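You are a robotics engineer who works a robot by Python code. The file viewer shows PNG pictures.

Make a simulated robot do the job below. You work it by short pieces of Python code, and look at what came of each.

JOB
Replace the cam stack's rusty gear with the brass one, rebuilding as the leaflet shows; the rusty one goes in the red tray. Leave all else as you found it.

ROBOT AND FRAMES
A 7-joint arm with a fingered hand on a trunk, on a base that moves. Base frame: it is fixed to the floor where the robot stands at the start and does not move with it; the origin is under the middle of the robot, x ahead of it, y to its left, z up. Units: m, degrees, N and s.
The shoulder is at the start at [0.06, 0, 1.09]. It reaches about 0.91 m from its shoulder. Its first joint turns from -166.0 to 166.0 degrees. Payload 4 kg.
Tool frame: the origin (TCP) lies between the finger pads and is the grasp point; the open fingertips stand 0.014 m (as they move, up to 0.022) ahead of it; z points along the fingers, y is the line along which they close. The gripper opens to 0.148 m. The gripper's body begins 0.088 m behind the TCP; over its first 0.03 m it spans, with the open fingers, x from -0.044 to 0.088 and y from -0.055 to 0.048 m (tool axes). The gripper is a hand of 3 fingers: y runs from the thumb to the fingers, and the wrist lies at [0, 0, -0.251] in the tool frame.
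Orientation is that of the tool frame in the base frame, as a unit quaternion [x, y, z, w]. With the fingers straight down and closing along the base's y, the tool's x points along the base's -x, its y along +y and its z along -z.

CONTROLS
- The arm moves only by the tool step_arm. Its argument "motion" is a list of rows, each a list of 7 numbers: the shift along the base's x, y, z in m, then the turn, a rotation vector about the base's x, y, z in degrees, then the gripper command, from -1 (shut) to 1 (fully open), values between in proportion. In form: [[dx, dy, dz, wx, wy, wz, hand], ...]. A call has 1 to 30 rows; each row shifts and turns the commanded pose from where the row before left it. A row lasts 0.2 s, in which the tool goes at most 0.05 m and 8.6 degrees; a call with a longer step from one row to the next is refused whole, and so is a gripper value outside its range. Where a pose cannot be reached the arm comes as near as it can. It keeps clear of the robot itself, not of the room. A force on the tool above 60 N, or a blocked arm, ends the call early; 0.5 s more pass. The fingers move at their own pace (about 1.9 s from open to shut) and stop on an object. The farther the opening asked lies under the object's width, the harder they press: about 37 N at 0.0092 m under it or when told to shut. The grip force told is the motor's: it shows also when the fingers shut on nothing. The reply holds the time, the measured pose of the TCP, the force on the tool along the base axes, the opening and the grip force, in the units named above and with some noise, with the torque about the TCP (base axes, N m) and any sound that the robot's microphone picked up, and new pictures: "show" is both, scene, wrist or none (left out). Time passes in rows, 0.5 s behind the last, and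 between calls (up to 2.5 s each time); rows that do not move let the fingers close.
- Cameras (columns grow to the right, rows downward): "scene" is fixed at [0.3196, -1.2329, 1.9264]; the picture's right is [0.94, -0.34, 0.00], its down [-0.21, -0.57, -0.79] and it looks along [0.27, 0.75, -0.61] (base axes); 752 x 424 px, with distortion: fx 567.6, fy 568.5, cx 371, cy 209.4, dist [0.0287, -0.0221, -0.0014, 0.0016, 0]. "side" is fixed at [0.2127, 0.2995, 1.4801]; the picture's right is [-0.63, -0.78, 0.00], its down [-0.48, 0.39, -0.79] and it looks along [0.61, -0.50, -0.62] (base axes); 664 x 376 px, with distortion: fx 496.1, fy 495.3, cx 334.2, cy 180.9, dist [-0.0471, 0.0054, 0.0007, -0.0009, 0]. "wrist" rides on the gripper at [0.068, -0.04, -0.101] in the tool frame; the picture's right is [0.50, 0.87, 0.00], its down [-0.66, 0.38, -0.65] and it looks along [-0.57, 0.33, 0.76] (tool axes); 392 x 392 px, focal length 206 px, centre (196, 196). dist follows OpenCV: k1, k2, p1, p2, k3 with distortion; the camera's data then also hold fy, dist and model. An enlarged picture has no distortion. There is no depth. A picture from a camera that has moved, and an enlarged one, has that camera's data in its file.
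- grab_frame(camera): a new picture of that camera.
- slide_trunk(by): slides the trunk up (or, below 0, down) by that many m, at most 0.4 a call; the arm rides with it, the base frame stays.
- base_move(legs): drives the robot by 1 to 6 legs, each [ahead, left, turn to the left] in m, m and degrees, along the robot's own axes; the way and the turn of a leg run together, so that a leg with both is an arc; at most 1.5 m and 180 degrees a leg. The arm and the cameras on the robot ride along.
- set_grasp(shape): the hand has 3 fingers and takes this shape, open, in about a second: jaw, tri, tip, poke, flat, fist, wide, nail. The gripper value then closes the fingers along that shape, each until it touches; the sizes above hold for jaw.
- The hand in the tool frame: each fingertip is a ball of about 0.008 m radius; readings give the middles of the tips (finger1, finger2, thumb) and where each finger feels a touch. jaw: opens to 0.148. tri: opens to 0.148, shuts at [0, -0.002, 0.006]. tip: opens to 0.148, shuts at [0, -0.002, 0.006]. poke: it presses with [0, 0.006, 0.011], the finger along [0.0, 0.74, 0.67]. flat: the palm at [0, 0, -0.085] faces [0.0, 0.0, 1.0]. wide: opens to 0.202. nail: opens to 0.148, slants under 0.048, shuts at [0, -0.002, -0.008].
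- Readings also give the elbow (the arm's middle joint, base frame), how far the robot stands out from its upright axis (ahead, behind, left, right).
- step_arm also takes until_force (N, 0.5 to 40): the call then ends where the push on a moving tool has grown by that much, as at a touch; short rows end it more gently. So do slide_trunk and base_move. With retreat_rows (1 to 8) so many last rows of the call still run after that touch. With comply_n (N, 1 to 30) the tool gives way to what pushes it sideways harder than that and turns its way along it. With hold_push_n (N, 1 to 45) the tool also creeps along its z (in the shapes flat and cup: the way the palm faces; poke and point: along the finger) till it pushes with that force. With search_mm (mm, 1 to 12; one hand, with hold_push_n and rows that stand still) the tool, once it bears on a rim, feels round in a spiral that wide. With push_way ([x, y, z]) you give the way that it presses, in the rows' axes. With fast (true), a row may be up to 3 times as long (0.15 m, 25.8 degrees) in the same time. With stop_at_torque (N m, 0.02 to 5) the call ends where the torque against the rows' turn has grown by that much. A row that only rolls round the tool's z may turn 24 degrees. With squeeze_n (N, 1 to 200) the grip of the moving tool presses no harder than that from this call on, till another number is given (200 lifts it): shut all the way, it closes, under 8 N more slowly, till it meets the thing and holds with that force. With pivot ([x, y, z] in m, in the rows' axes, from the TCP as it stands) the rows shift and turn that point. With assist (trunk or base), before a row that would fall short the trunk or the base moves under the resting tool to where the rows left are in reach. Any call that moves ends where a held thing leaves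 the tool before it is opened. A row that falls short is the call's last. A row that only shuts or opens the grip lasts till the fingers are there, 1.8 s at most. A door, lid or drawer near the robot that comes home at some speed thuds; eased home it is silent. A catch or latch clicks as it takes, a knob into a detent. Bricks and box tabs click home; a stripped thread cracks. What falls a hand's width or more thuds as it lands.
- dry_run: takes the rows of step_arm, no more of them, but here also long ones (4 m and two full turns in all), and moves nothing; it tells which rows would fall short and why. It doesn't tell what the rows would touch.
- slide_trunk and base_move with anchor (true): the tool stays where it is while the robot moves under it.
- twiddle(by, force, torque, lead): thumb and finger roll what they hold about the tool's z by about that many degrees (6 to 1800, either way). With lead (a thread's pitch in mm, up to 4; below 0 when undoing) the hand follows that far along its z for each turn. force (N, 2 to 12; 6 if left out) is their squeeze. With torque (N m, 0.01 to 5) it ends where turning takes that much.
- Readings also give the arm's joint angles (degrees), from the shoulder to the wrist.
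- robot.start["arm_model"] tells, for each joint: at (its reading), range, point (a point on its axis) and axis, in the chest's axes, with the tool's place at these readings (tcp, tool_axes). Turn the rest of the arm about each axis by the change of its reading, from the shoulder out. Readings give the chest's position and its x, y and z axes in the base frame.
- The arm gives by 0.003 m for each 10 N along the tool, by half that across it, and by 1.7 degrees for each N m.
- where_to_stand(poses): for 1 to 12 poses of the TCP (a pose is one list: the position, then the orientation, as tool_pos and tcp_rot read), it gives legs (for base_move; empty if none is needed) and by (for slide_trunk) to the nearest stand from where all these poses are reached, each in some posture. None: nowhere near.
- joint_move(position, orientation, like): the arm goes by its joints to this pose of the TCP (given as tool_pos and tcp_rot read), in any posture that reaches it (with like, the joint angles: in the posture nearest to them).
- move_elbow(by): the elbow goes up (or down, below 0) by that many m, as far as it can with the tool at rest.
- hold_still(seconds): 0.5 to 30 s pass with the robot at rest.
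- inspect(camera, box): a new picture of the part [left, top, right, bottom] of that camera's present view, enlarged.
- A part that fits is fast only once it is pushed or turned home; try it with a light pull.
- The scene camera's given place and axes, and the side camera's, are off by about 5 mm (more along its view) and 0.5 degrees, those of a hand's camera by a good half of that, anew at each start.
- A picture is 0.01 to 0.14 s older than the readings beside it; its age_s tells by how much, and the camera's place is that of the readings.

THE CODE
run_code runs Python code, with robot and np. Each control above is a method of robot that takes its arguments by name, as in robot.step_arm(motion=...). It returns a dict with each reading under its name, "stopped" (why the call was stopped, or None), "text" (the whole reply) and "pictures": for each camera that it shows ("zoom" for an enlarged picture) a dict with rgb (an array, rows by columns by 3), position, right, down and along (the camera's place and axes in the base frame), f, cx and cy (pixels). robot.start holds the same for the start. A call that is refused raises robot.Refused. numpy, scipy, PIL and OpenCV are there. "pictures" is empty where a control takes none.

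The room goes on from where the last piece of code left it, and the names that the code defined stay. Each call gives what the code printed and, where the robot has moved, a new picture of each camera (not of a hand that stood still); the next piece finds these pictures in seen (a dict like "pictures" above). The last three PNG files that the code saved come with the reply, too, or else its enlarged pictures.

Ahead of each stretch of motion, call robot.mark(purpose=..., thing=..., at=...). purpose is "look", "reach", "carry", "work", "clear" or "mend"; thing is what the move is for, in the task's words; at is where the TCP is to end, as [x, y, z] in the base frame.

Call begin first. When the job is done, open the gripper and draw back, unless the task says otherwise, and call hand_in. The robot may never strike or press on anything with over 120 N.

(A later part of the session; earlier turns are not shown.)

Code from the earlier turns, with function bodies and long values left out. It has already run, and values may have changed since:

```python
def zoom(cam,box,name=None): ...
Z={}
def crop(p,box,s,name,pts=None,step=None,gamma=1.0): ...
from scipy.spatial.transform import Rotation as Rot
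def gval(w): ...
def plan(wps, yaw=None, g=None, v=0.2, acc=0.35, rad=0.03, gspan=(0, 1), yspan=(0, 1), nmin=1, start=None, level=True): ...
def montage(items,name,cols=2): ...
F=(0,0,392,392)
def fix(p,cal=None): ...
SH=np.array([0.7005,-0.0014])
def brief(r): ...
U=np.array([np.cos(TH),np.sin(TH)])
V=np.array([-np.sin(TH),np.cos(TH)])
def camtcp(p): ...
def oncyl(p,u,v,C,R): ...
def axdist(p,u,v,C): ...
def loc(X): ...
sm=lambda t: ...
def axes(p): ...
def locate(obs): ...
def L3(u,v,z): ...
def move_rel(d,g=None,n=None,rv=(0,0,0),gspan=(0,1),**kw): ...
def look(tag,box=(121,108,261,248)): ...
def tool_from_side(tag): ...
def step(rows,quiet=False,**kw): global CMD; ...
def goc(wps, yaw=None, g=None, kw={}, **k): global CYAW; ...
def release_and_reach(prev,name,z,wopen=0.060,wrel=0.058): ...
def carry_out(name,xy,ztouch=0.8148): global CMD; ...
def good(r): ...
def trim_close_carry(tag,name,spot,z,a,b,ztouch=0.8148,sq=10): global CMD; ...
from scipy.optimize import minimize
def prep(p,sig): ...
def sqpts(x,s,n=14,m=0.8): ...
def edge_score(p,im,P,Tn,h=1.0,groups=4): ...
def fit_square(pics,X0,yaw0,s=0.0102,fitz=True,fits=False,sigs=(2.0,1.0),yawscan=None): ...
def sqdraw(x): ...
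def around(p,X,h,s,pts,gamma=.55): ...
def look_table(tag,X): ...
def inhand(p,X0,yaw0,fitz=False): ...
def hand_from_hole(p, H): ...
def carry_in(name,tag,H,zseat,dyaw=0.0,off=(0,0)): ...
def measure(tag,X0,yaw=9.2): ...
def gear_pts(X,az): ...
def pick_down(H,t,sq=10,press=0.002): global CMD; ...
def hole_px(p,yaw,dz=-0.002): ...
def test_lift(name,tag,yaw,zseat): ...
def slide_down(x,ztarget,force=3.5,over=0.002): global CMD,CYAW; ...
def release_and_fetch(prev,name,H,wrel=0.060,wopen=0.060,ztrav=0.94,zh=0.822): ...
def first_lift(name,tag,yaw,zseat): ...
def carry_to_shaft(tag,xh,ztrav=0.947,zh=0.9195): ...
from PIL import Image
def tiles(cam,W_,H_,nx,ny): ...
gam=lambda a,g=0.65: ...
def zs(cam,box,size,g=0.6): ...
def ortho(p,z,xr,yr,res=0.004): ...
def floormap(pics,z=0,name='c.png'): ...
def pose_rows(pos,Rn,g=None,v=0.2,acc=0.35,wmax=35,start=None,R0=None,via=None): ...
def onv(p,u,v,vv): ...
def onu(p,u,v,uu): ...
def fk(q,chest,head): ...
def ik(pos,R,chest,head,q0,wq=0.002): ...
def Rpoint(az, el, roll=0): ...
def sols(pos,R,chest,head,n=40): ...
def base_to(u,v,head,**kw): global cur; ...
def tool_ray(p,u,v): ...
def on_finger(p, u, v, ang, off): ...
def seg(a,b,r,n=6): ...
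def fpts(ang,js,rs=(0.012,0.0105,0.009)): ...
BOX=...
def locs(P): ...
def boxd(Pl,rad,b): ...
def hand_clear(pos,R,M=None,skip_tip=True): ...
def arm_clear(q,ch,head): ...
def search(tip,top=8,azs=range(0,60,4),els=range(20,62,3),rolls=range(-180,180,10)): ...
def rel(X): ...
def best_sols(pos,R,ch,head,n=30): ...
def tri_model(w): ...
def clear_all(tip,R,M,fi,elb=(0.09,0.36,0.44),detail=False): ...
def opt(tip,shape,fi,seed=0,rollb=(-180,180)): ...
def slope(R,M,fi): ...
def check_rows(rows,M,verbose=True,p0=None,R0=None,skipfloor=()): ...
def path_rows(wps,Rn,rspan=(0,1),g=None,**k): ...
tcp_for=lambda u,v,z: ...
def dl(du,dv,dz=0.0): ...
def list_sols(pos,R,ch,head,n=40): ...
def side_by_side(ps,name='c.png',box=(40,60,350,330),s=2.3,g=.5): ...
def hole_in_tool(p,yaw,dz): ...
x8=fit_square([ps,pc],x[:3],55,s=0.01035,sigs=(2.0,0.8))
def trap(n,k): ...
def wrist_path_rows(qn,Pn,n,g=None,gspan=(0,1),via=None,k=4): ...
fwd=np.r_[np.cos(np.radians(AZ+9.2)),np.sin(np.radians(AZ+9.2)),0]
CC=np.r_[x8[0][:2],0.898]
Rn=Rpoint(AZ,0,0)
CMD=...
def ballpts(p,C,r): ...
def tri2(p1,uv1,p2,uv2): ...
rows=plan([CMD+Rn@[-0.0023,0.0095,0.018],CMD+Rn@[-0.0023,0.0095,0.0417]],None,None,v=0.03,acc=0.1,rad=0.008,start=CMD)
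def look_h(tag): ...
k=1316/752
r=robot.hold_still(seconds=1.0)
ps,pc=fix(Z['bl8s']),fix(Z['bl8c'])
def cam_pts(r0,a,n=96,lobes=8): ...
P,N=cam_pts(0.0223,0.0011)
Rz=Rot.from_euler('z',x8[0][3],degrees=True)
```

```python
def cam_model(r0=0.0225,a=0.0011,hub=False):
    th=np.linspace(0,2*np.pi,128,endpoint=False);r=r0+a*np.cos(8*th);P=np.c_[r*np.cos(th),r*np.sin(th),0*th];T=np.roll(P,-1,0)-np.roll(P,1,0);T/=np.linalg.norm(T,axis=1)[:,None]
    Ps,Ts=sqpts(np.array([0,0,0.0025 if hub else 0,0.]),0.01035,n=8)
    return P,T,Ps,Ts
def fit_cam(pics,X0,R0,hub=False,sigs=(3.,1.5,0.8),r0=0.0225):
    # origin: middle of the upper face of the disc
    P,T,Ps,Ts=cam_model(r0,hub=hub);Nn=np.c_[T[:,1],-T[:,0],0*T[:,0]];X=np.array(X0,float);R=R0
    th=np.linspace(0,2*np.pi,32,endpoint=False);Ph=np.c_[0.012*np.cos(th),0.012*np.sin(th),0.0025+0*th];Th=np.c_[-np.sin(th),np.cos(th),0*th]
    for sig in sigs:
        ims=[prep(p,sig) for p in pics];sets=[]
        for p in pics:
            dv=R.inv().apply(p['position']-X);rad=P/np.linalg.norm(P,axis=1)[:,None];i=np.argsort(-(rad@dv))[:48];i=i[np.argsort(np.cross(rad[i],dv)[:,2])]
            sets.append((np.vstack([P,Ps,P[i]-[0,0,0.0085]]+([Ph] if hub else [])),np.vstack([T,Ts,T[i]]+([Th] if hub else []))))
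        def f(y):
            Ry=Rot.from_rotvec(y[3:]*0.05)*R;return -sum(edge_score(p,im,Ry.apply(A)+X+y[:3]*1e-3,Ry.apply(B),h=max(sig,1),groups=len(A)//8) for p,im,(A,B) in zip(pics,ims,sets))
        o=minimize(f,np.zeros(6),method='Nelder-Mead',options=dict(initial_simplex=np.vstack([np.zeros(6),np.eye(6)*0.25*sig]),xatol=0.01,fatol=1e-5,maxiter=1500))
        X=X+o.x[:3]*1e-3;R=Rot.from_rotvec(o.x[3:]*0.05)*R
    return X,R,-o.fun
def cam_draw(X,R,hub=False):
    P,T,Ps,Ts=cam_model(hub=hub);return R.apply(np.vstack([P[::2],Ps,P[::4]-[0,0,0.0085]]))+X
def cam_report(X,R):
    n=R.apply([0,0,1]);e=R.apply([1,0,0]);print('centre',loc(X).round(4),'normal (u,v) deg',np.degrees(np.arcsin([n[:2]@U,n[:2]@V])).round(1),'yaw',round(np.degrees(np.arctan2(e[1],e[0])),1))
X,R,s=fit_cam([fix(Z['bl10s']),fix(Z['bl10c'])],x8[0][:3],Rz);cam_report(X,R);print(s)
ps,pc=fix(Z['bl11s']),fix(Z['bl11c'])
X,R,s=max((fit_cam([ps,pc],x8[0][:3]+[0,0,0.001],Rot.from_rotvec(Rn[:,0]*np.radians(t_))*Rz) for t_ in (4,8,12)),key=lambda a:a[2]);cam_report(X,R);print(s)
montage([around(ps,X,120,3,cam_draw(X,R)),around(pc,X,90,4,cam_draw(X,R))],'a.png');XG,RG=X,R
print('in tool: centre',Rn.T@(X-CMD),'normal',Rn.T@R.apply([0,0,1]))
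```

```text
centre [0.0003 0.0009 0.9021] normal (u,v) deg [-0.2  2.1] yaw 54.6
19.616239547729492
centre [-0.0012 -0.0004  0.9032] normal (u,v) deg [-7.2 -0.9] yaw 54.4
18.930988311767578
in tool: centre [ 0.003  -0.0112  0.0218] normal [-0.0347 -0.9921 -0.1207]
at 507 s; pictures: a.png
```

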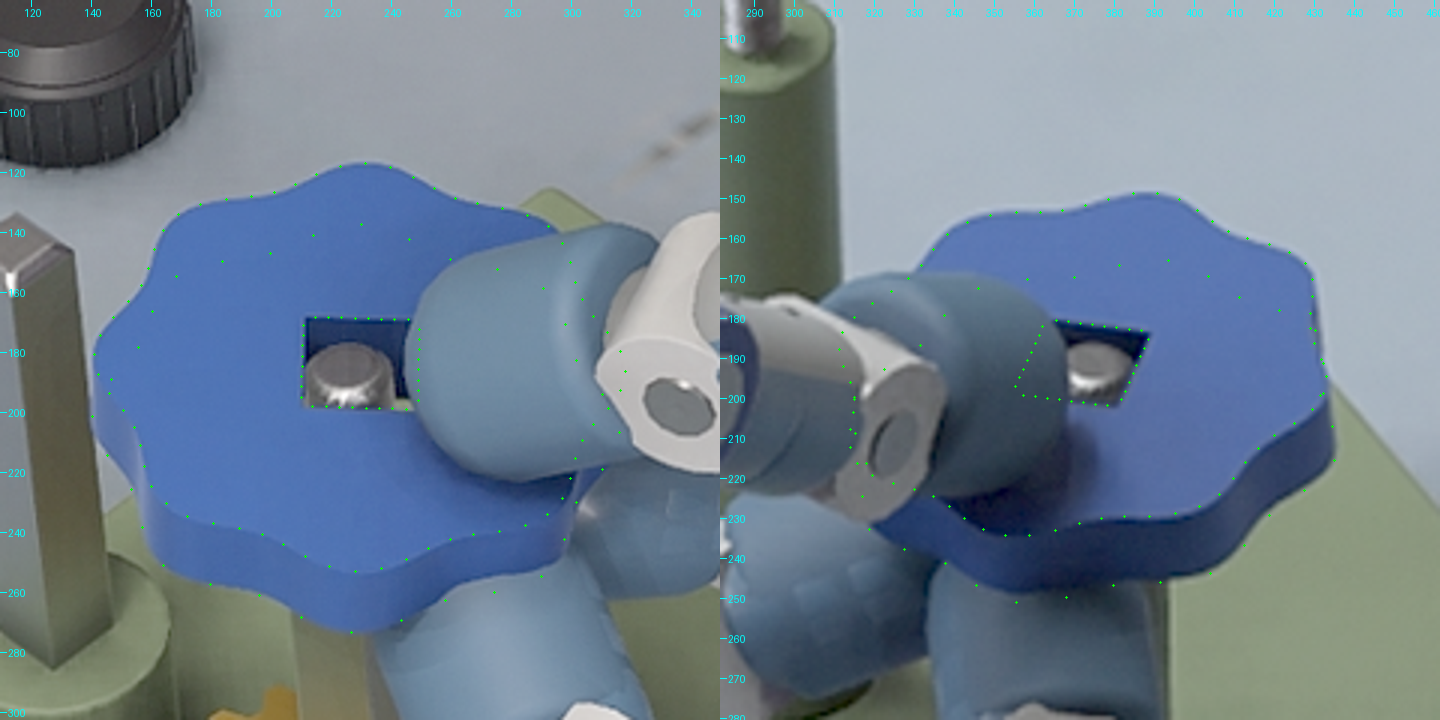

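```python
rows=[[*(Rn@[0,-0.0004,-0.001]),0,0,0,-1]]*4+[[0,0,0,0,0,0,-1]]*2
r=step(rows);print(r['fingertips'])
look_h('bl12');ps,pc=fix(Z['bl12s']),fix(Z['bl12c'])
X,R,s=max((fit_cam([ps,pc],XG+[0,0,0.0005],Rot.from_rotvec(Rn[:,0]*np.radians(t_))*Rz) for t_ in (0,4,8)),key=lambda a:a[2]);cam_report(X,R);print(s)
montage([around(ps,X,120,3,cam_draw(X,R)),around(pc,X,90,4,cam_draw(X,R))],'a.png');XG,RG=X,R
print('in tool: centre',Rn.T@(X-CMD),'normal',Rn.T@R.apply([0,0,1]))
```

```text
t 508.4 pos [ 0.6787 -0.0128  0.8924] yaw -145.4 tilt [48.43 30.62] F [3.52, 2.94, 0.38] T [-0.01, 0.04, 0.02] w 0.0087 gf 6.4 j7 110.7 | touch: [None, None, [-0.0005, -0.01, 0.0064]]
[[0.0053, 0.0051, 0.0048], [-0.0058, 0.0051, 0.0052], [-0.0007, -0.0165, 0.0062]]
centre [-0.0017 -0.      0.904 ] normal (u,v) deg [-5.3  1.6] yaw 58.2
19.324417114257812
in tool: centre [ 0.0025 -0.0104  0.0254] normal [-0.0617 -0.9954 -0.0739]
at 508 s; pictures: scene, wrist, side, b.png, c.png, a.png
```

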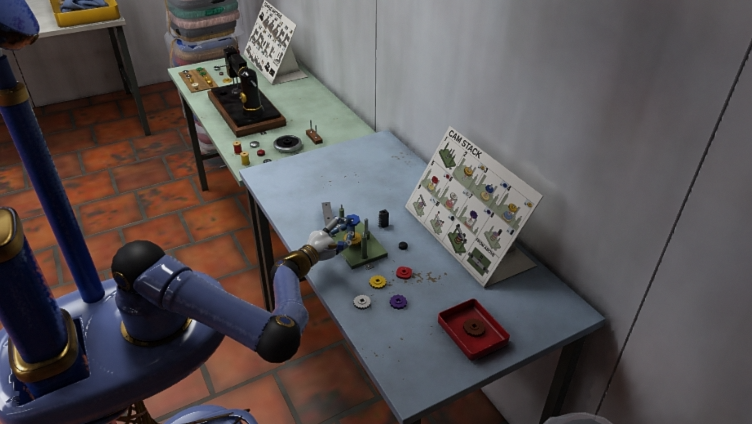

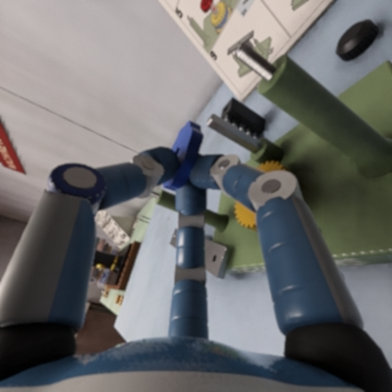

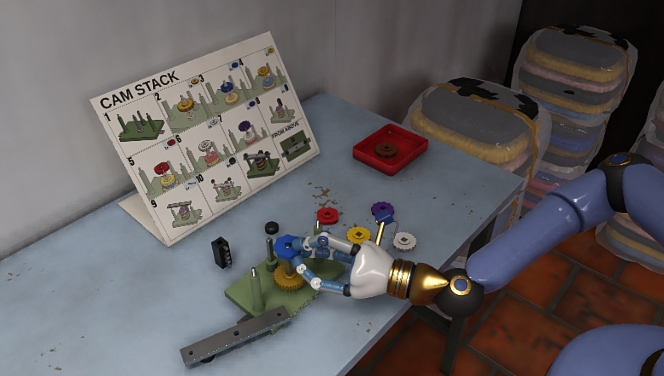

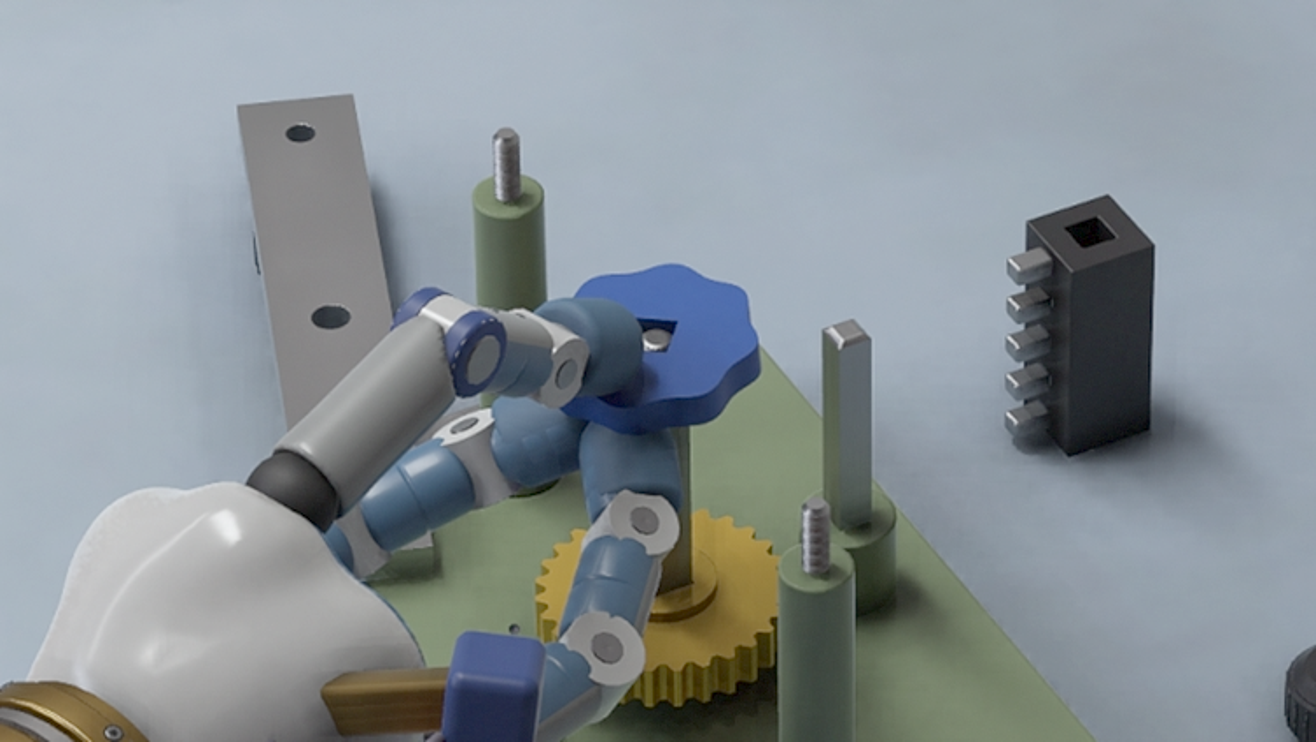

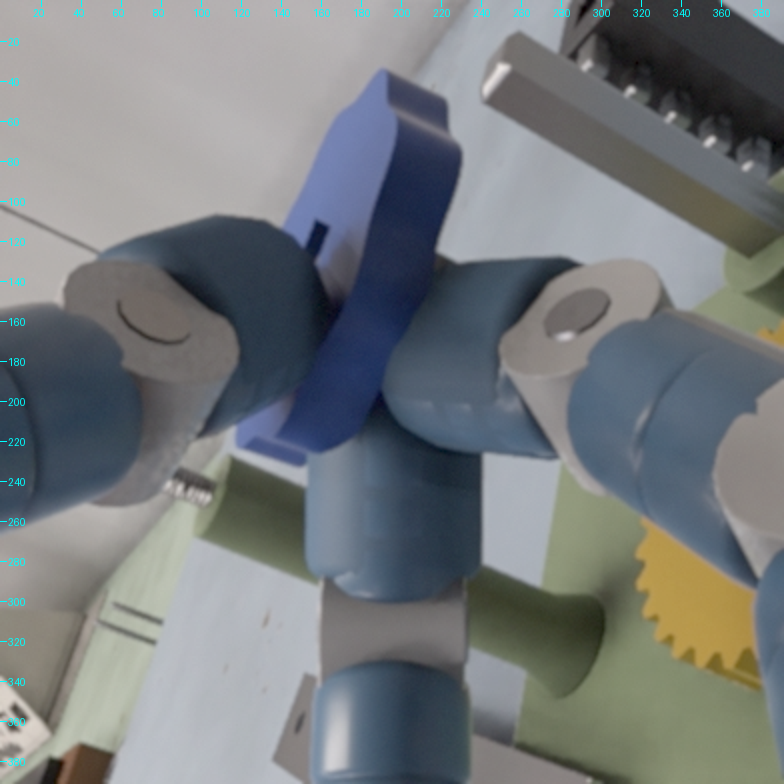

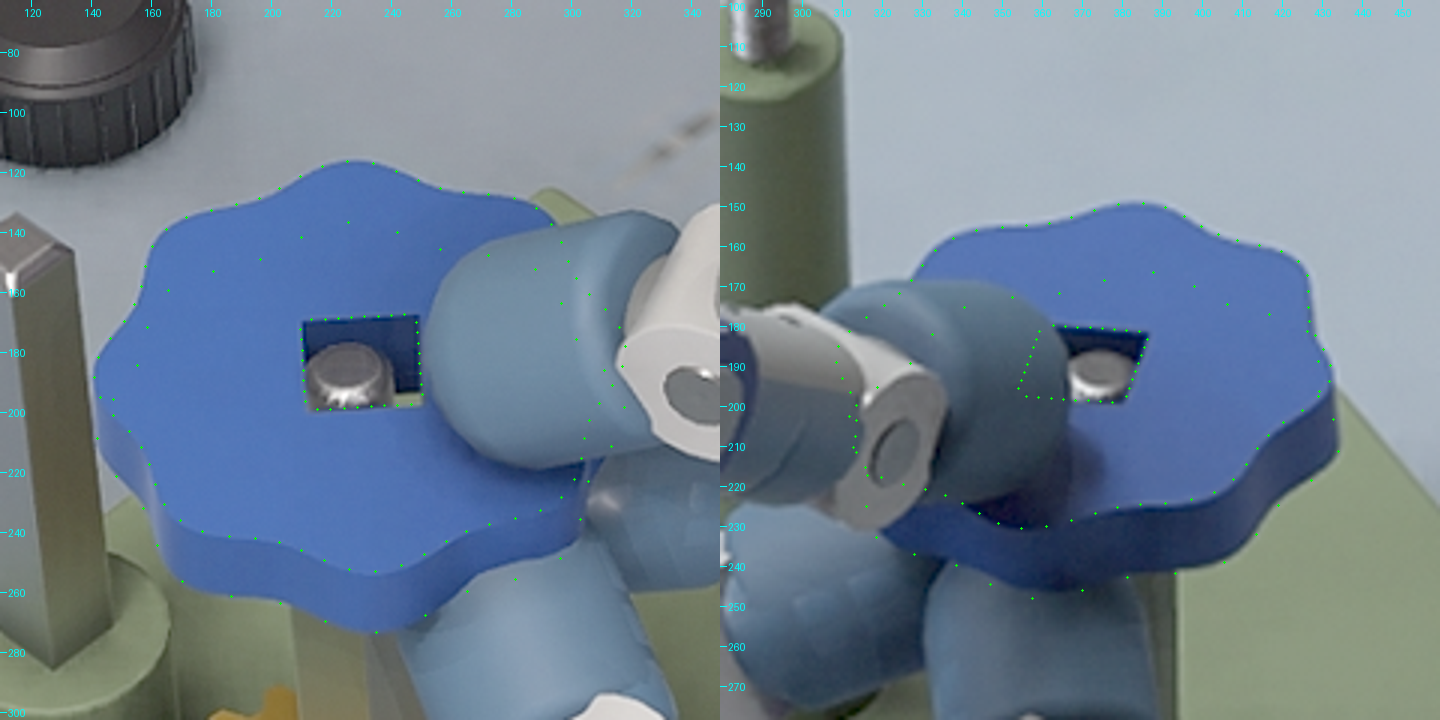

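```python
Th,e=tri2(ps,(285,184),pc,(339,196.7));v_=RG.inv().apply(Th-XG);print('thumb in cam frame',v_.round(4),np.hypot(*v_[:2]).round(4),round(e,4))
ps1,pc1=fix(Z['bl11s']),fix(Z['bl11c'])
```

```text
thumb in cam frame [-0.0141  0.0076  0.0076] 0.016 0.0001
at 508 s; pictures: none, as the robot has not moved
```

```python
r=step([[*(Rn@[0,0,-0.0011]),0,0,0,-1]]*2+[[0,0,0,0,0,0,-1]]*2);print(r['fingertips'])
look_h('bl13');ps,pc=fix(Z['bl13s']),fix(Z['bl13c'])
X,R,s=max((fit_cam([ps,pc],XG,Rot.from_rotvec(Rn[:,0]*np.radians(t_))*RG) for t_ in (-3,0)),key=lambda a:a[2]);cam_report(X,R);print(s)
montage([around(ps,X,120,3,cam_draw(X,R)),around(pc,X,90,4,cam_draw(X,R))],'a.png');XG,RG=X,R
print('in tool: centre',Rn.T@(X-CMD),'normal',Rn.T@R.apply([0,0,1]))
```

```text
t 509.3 pos [ 0.6749 -0.0153  0.8943] yaw -130.2 tilt [48.45 30.59] F [1.86, 1.15, -0.2] T [0.03, 0.04, -0.03] w 0.0083 gf 6.5 j7 110.6 | touch: [None, None, [0.0002, -0.01, 0.005]]
[[0.0061, 0.0028, 0.0042], [-0.0059, 0.0029, 0.0044], [-0.0003, -0.0128, 0.0044]]
centre [-0.0017 -0.      0.9041] normal (u,v) deg [-0.9 -0.2] yaw 60.1
19.956844329833984
in tool: centre [ 0.0025 -0.0105  0.0276] normal [-0.0035 -0.9999 -0.016 ]
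at 509 s; pictures: scene, wrist, side, b.png, c.png, a.png
```

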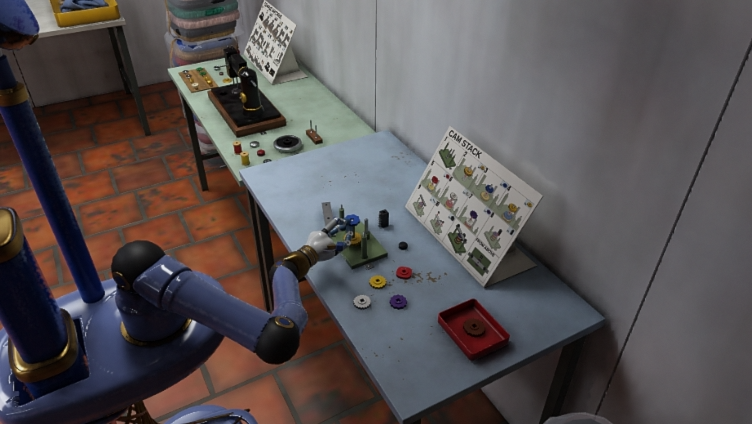

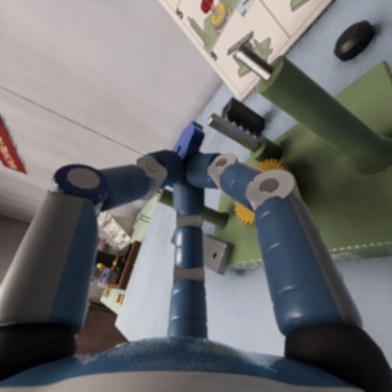

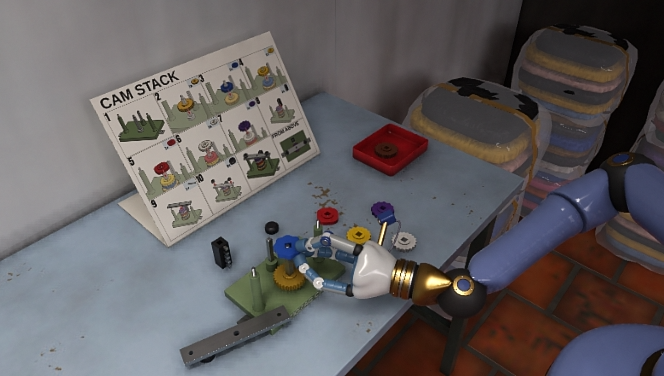

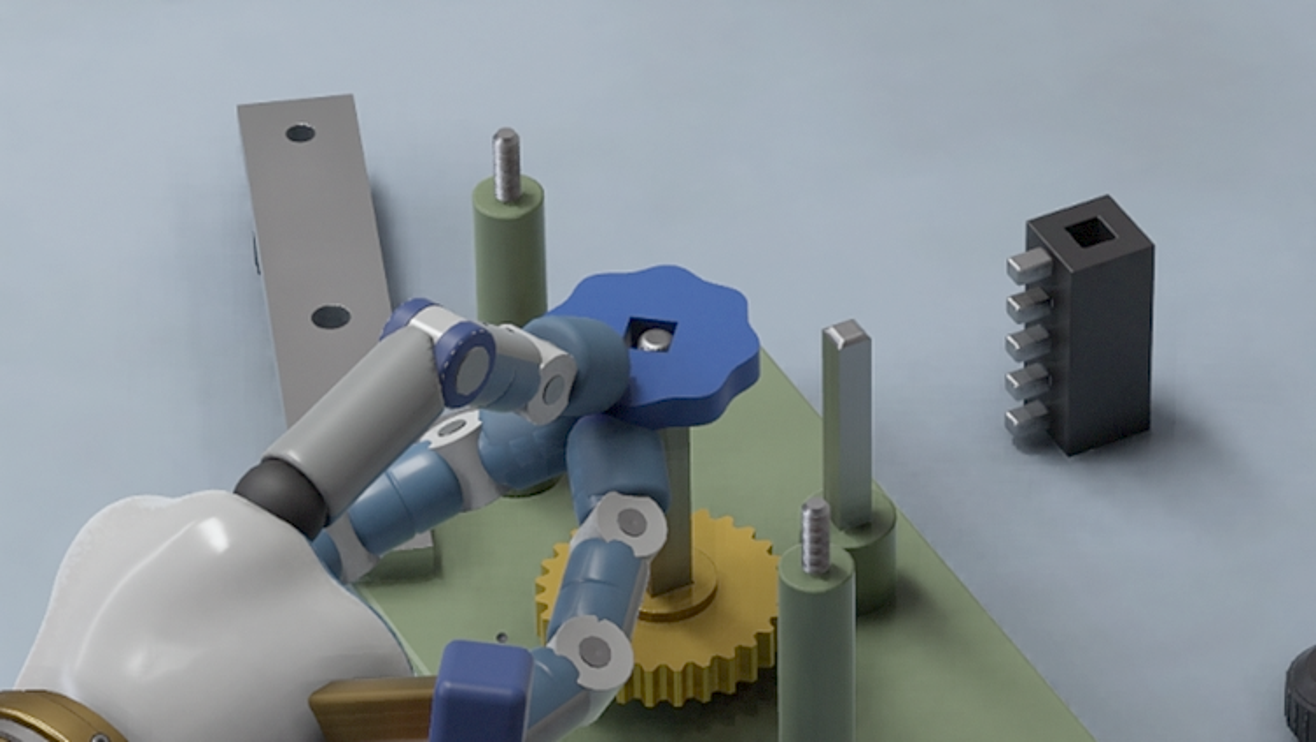

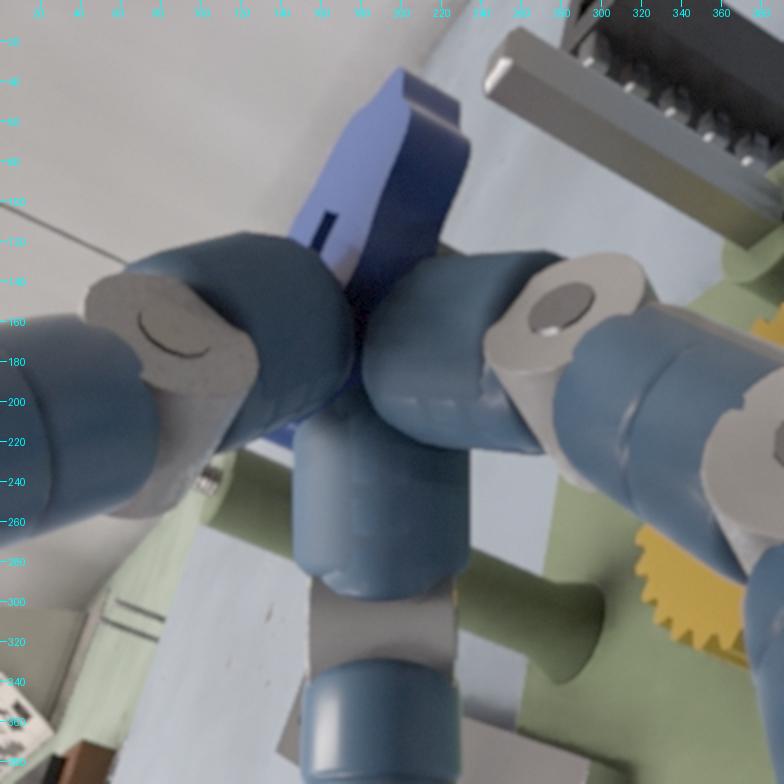

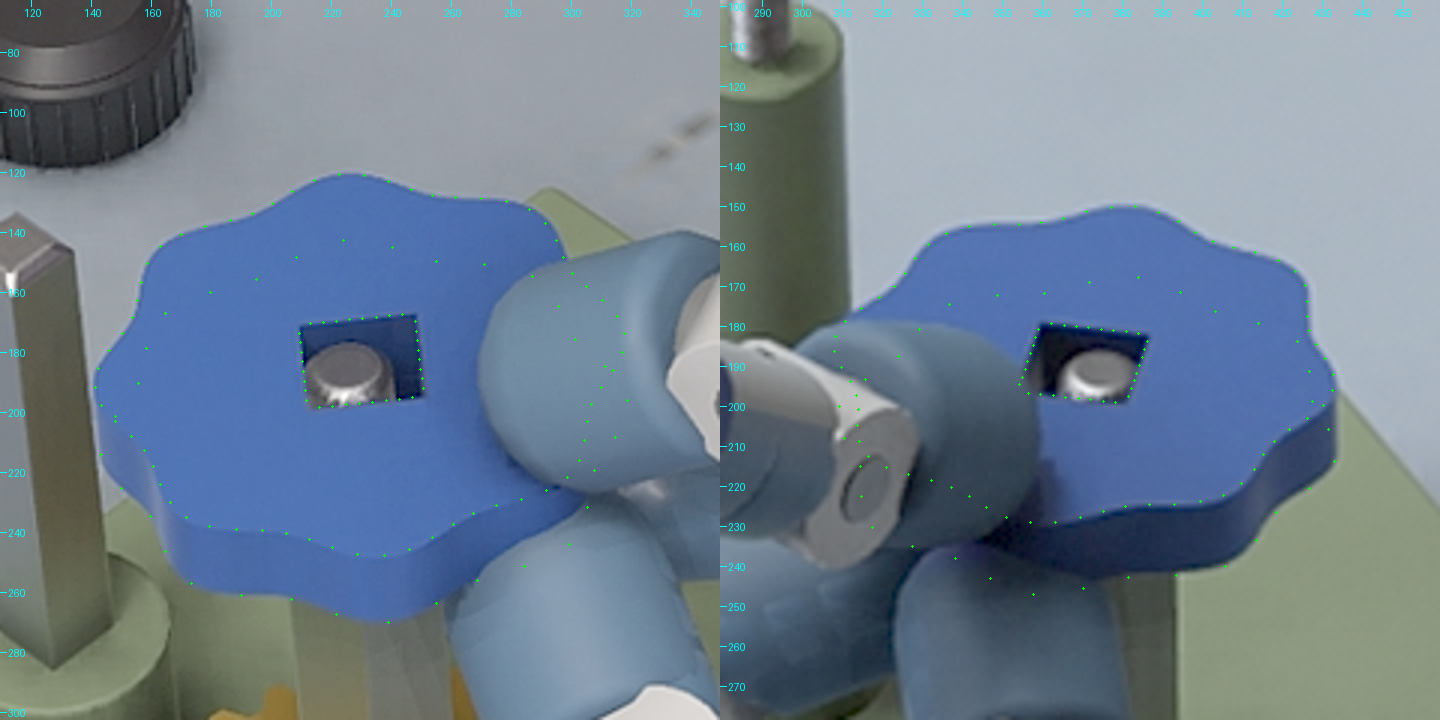

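```python
Th,e=tri2(ps,(303.5,192),pc,(331.3,206.8));v_=RG.inv().apply(Th-XG);print('thumb in cam frame',v_.round(4),np.hypot(*v_[:2]).round(4),np.degrees(np.arctan2(v_[1],v_[0])),round(e,4))
print('thumb rel CMD',Rn.T@(Th-CMD))
```

```text
thumb in cam frame [-0.0186  0.0107  0.005 ] 0.0215 150.1290680351944 0.0002
thumb rel CMD [ 0.0016 -0.0151  0.0061]
at 509 s; pictures: none, as the robot has not moved
```

```python
g=gval(0.022)
r=step([[*(Rn@[0,0.0008,0.0004]),0,0,0,-1]]*2+[[0,0,0,0,0,0,g]]*3+[[*(Rn@[0,0,0.0016]),0,0,0,g]]*2+[[0,0,0,0,0,0,g]]);print(r['fingertips'])
look_h('bl14');ps,pc=fix(Z['bl14s']),fix(Z['bl14c'])
X,R,s=fit_cam([ps,pc],XG-[0,0,0.0018],RG);cam_report(X,R);print(s)
montage([around(ps,X,120,3,cam_draw(X,R)),around(pc,X,90,4,cam_draw(X,R))],'a.png');XG,RG=X,R
print('in tool: centre',Rn.T@(X-CMD),'normal',Rn.T@R.apply([0,0,1]))
```

```text
t 512.0 pos [ 0.6778 -0.0124  0.893 ] yaw -130.2 tilt [48.45 30.59] F [0.6, 0.5, -1.0] T [0.0, 0.0, 0.0] w 0.0215 gf 0.0 j7 110.7
[[0.0153, 0.009, 0.0062], [-0.0162, 0.0093, 0.0057], [0.0001, -0.0196, 0.0057]]
centre [-0.0016  0.      0.9019] normal (u,v) deg [-4.6  0.2] yaw 60.0
19.883682250976562
in tool: centre [ 0.0025 -0.0099  0.0237] normal [-0.0354 -0.9968 -0.0721]
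at 512 s; pictures: scene, wrist, side, b.png, c.png, a.png
```

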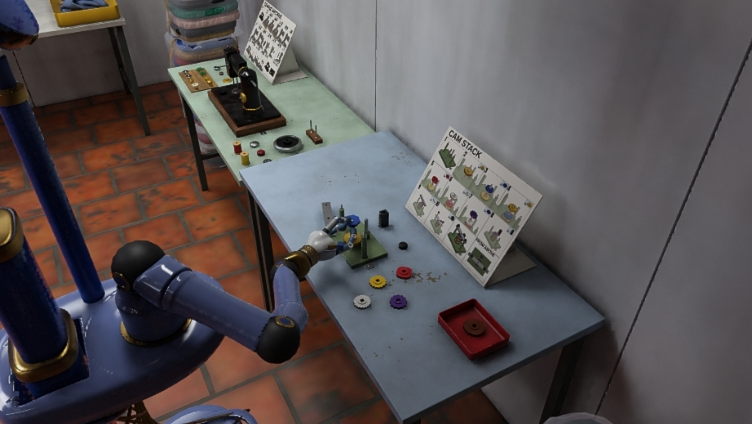

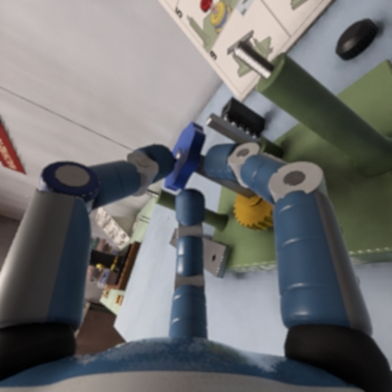

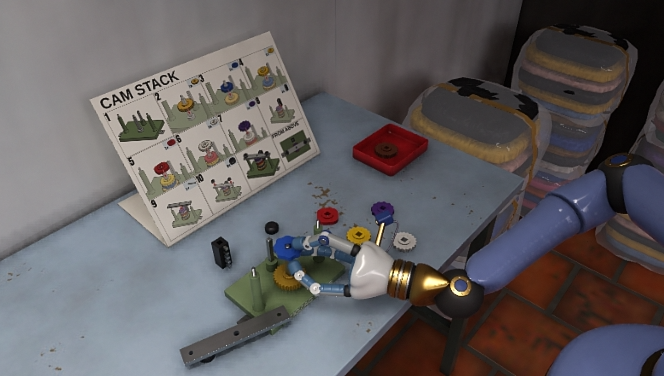

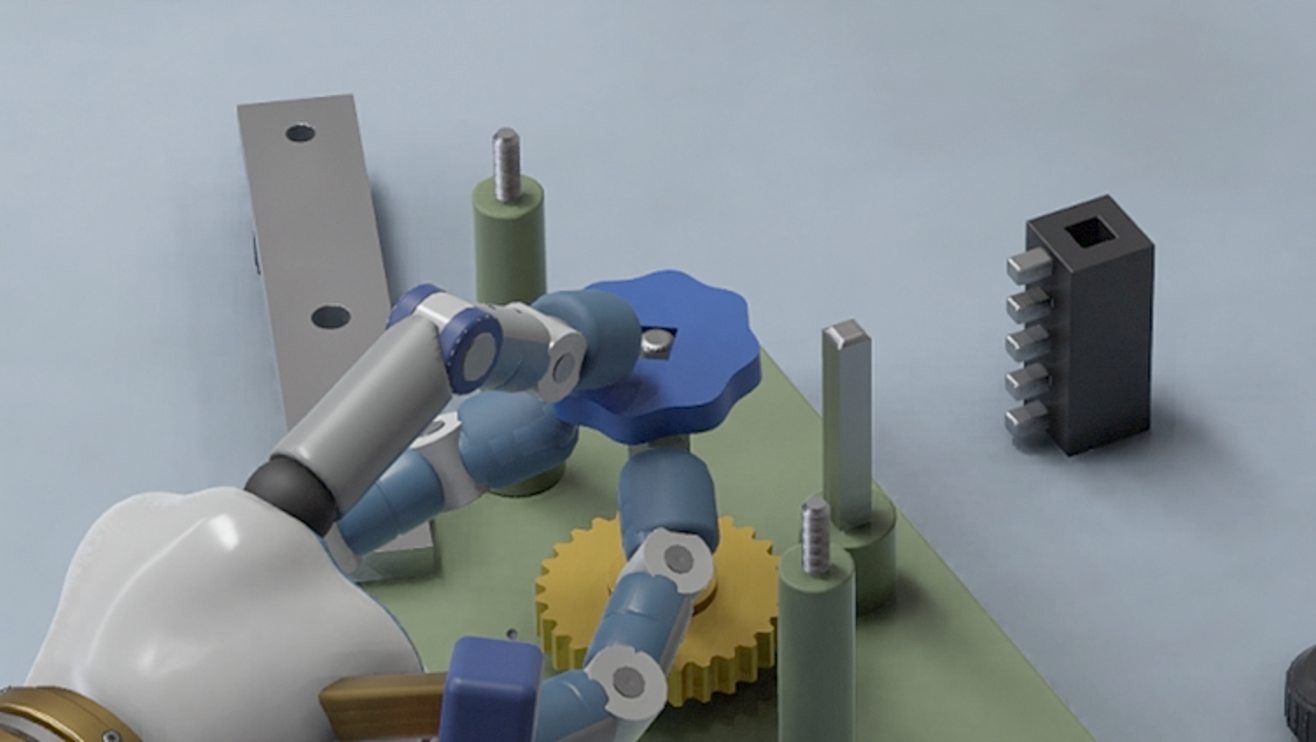

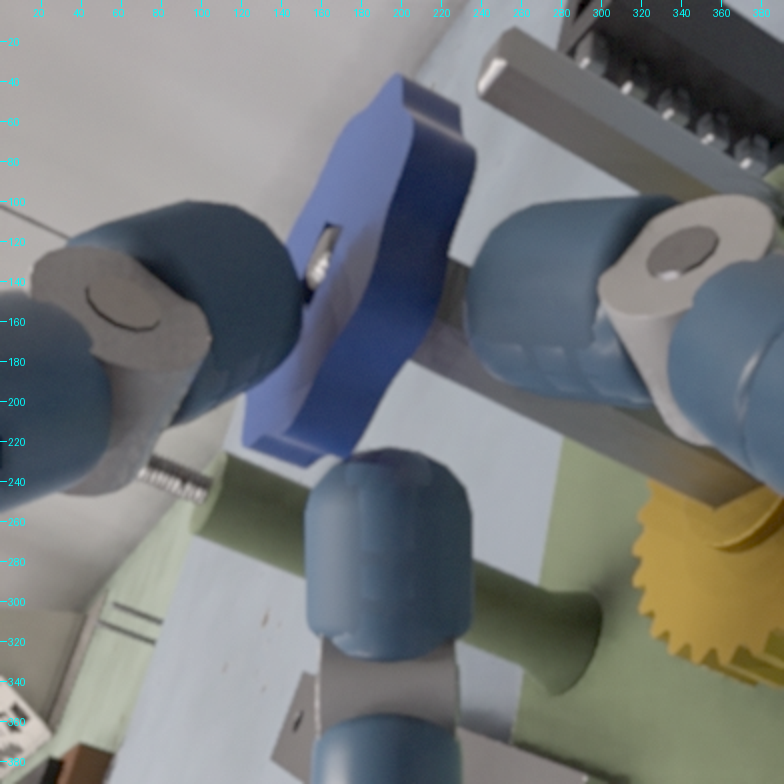

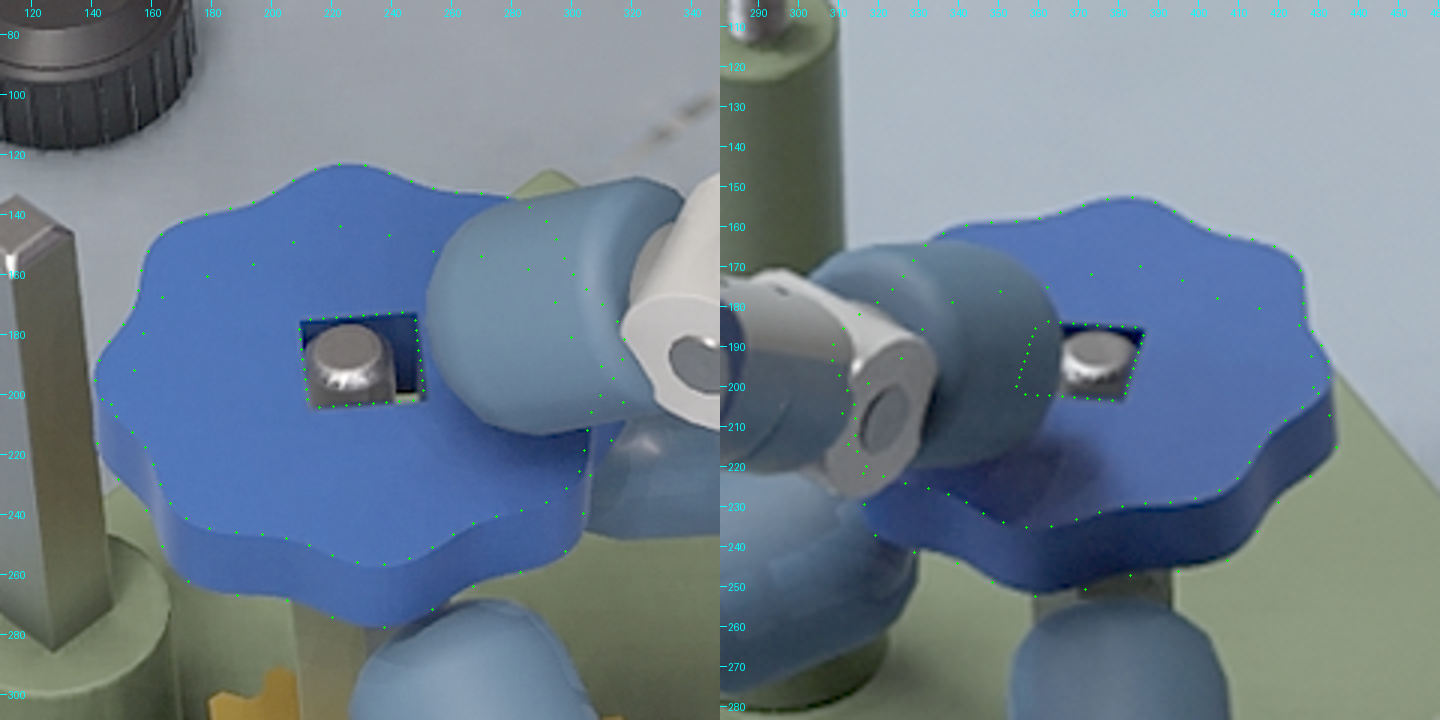

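```python
r=step([[0,0,0,0,0,0,-1]],squeeze_n=6);print(r['fingertips'])
r=robot.hold_still(seconds=0.8);cur=r;brief(r);print(r['fingertips'])
look_h('bl15');ps,pc=fix(Z['bl15s']),fix(Z['bl15c'])
X,R,s=max((fit_cam([ps,pc],XG+[0,0,0.0005],Rot.from_rotvec(Rn[:,0]*np.radians(t_))*RG) for t_ in (-3,0,3)),key=lambda a:a[2]);cam_report(X,R);print(s)
montage([around(ps,X,120,3,cam_draw(X,R)),around(pc,X,90,4,cam_draw(X,R))],'a.png');XG,RG=X,R
print('in tool: centre',Rn.T@(X-CMD),'normal',Rn.T@R.apply([0,0,1]))
```

```text
t 513.1 pos [ 0.6777 -0.0124  0.8929] yaw -130.2 tilt [48.45 30.59] F [-0.03, 0.02, 0.06] T [0.02, -0.02, 0.02] w 0.0088 gf 5.7 j7 110.7 | touch: [[0.0081, -0.002, 0.0075], [-0.0097, -0.0029, 0.0062], [0.0, -0.0103, 0.006]]
[[0.0078, 0.0049, 0.0059], [-0.0077, 0.0063, 0.0069], [-0.0003, -0.0168, 0.0061]]
t 513.9 pos [ 0.6777 -0.0122  0.893 ] yaw -130.2 tilt [48.45 30.59] F [-0.17, 0.19, -0.13] T [-0.04, 0.0, 0.03] w 0.008 gf 5.9 j7 110.7 | touch: [[0.0059, 0.0008, 0.0071], [-0.0046, 0.0011, 0.0084], [0.0002, -0.0104, 0.0057]]
[[0.0066, 0.0054, 0.0052], [-0.0057, 0.0049, 0.0059], [-0.0008, -0.0151, 0.0051]]
centre [-0.0015 -0.0002  0.9027] normal (u,v) deg [-4.3  0.5] yaw 60.0
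19.716022491455078
in tool: centre [ 0.0027 -0.0107  0.0238] normal [-0.0381 -0.9971 -0.0653]
at 514 s; pictures: scene, wrist, side, b.png, c.png, a.png
```

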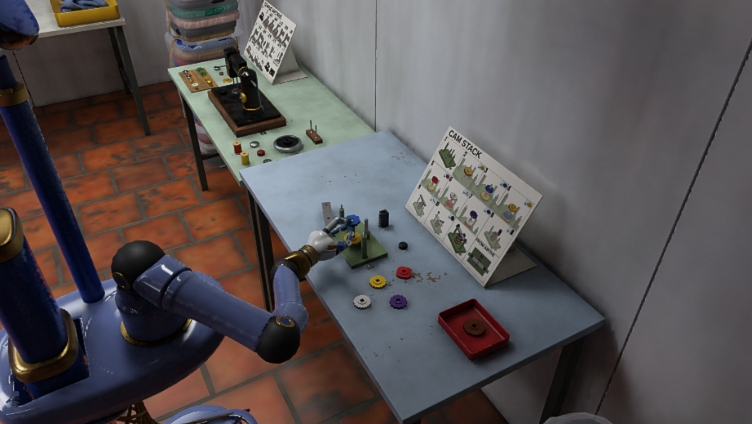

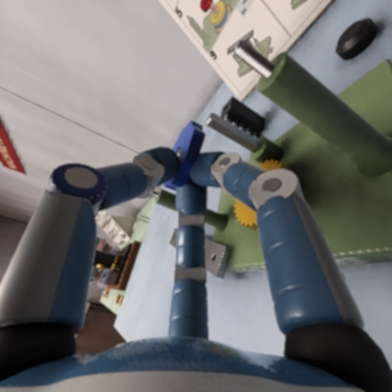

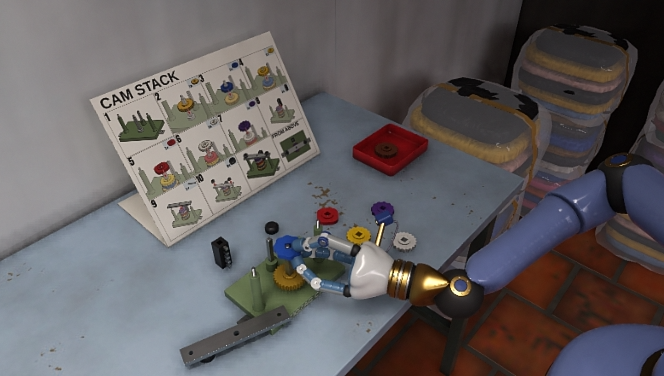

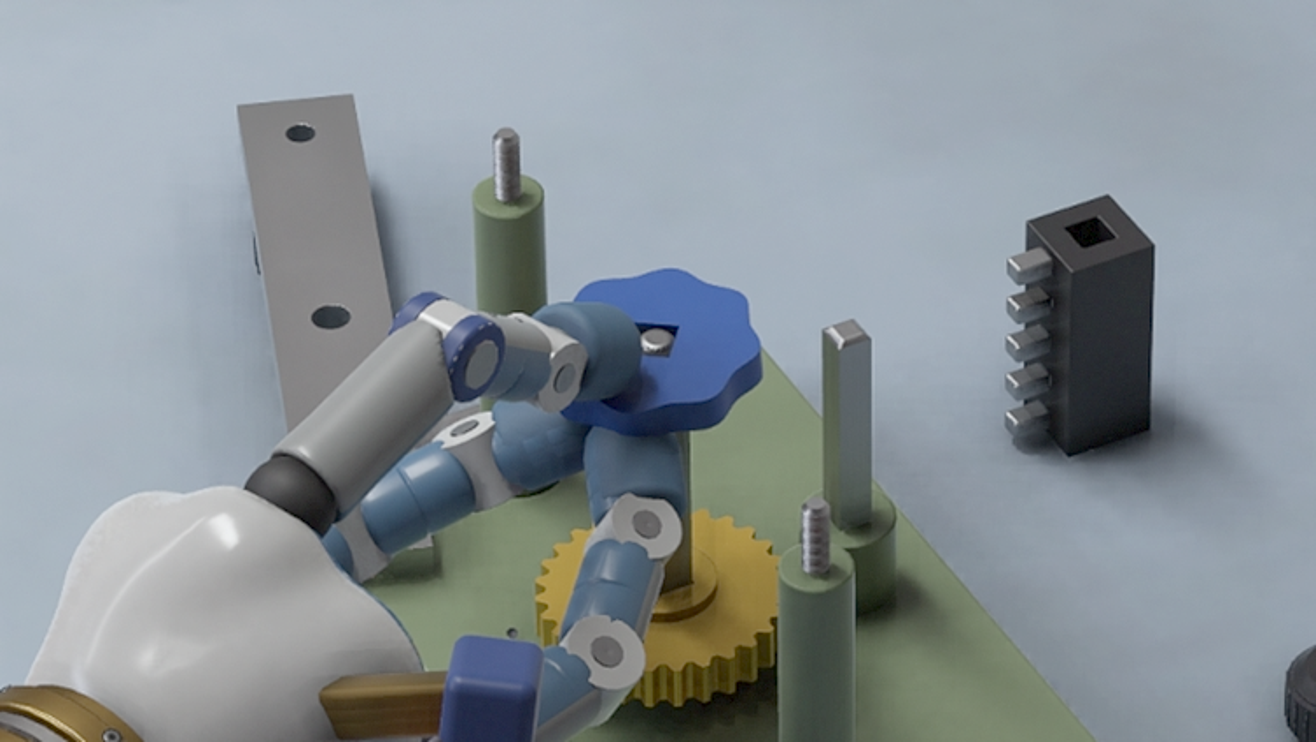

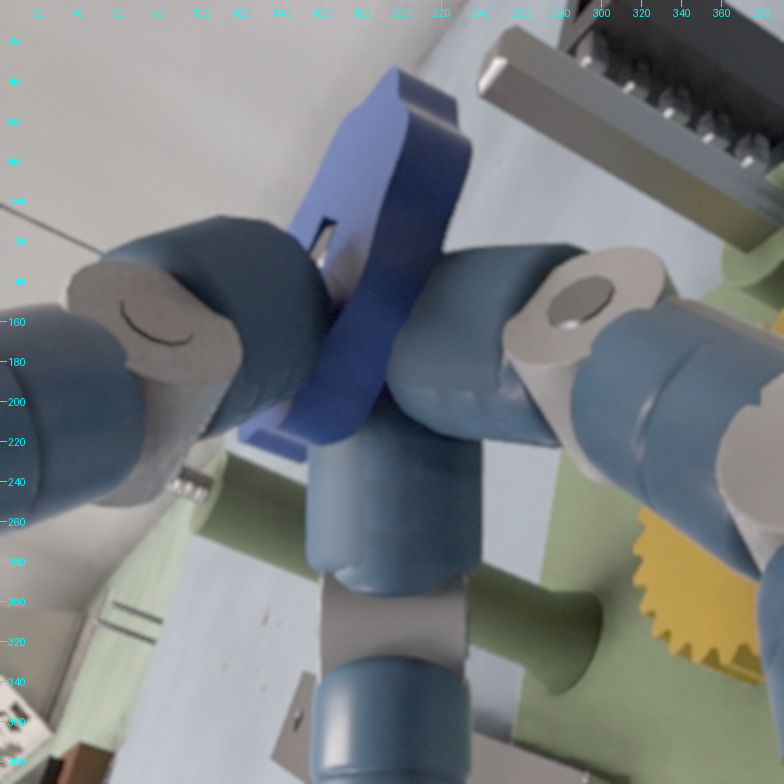

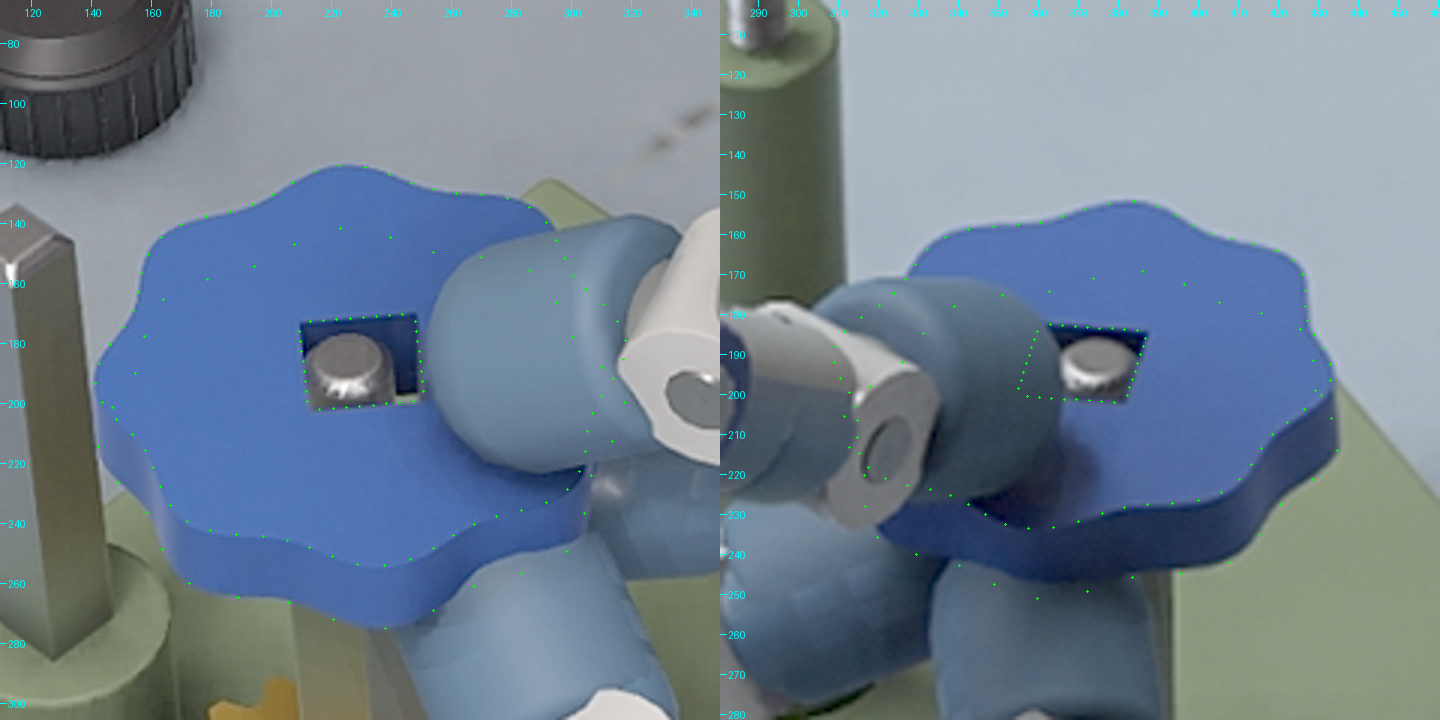

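```python
Rt=Rot.from_quat(cur['tcp_rot']);Rct=Rt.inv()*RG
Xct=Rt.inv().apply(XG-(CMD+Rn@[0.002,0.0003,0.0006]));print('cam in true tool',Xct)
cands=[Rot.from_euler('z',9.2+90*k,degrees=True)*Rot.from_euler('x',180,degrees=True)*Rct.inv() for k in range(4)]
Rf=max(cands,key=lambda R_:R_.apply([0,0,1])@fwd);zf=Rf.apply([0,0,1]);print('az',np.degrees(np.arctan2(zf[1],zf[0]))-9.2,'pitch up',np.degrees(np.arcsin(zf[2])),Rf.apply([0,1,0]))
bias=Rn@[0.002,0.0003,0.0006]
Pf=np.r_[SH,0.9145]-Rf.apply(Xct)-bias;print(loc(Pf))
robot.mark(purpose="mend",thing="blue cam (turn it hub up)",at=list(Pf))
rows=plan([CMD+fwd*0.0008+[0,0,0.004],CMD+fwd*0.0008+[0,0,0.05]],None,None,v=0.06,acc=0.12,rad=0.003,start=CMD)
r=step(rows);print(r['fingertips'])
Z['bl16w']=zoom('wrist',[121,108,261,248]);side_by_side([Z['bl15w'],Z['bl16w']],box=(60,10,330,280))
# roll rows
Rres=(Rf*(Rt*Rot.from_euler('z',-180,degrees=True)).inv()).as_rotvec();n=27;S_=trap(n,4);Rp=Rt;p0=CMD.copy();pp=p0;rows=[]
for i in range(1,n+1):
    s=S_[i];Rk=Rot.from_rotvec(Rres*s)*Rt*Rot.from_euler('z',-180*s,degrees=True);pk=p0+(Pf-p0)*[s,s,max(0,(s-0.6)/0.4)**2]
    rows.append([*(pk-pp),*(Rk*Rp.inv()).as_rotvec(degrees=True),-1]);pp,Rp=pk,Rk
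rows=[[float(x) for x in r_] for r_ in rows];print(max(np.linalg.norm(r_[3:6]) for r_ in rows))
BOX.pop('cam');BL=np.array([b[0] for b in BOX.values()]);BH=np.array([b[1] for b in BOX.values()]);BN=list(BOX)
Pc,_,_,_=cam_model();camT=Rct.apply(np.vstack([Pc[::8],Pc[::8]-[0,0,0.0085]]))+Xct
check_rows(rows,np.vstack([tri_model(0.01),np.c_[camT,0*camT[:,0]]]));print(robot.dry_run(motion=rows)['text'])
```

```text
cam in true tool [ 0.0007 -0.0109  0.0232]
az 27.613678725316678 pitch up 3.628887110832365 [-0.0321 -0.0627  0.9975]
[-0.022  -0.0103  0.9242]
t 516.2 pos [ 0.6779 -0.0132  0.9436] yaw -130.2 tilt [48.45 30.59] F [-0.6, 0.0, 0.7] T [-0.01, 0.03, 0.01] w 0.0084 gf 6.0 j7 108.0 | touch: [[0.0039, 0.0001, 0.0065], [-0.0043, 0.0001, 0.0073], [-0.0003, -0.0109, 0.0057]]
[[0.0068, 0.0039, 0.0047], [-0.0056, 0.0039, 0.0054], [0.0, -0.0156, 0.0062]]
7.729336659277868
{'pilR': (0.022, 17, 35), 'pilL': (0.0396, 26, 74), 'post': (0.0357, 26, 62), 'shaft': (0.0073, 26, 13)} end q [ 20.  62.  22. 123. -36. -85. -16.] TCP [-0.0225 -0.0116  0.9258]
every row is in reach
fingertips at the last pose, as now bent (base frame): [[0.681, -0.006, 0.929], [0.689, -0.016, 0.928], [0.686, -0.01, 0.909]]
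at 516 s; pictures: scene, wrist, side, c.png
```

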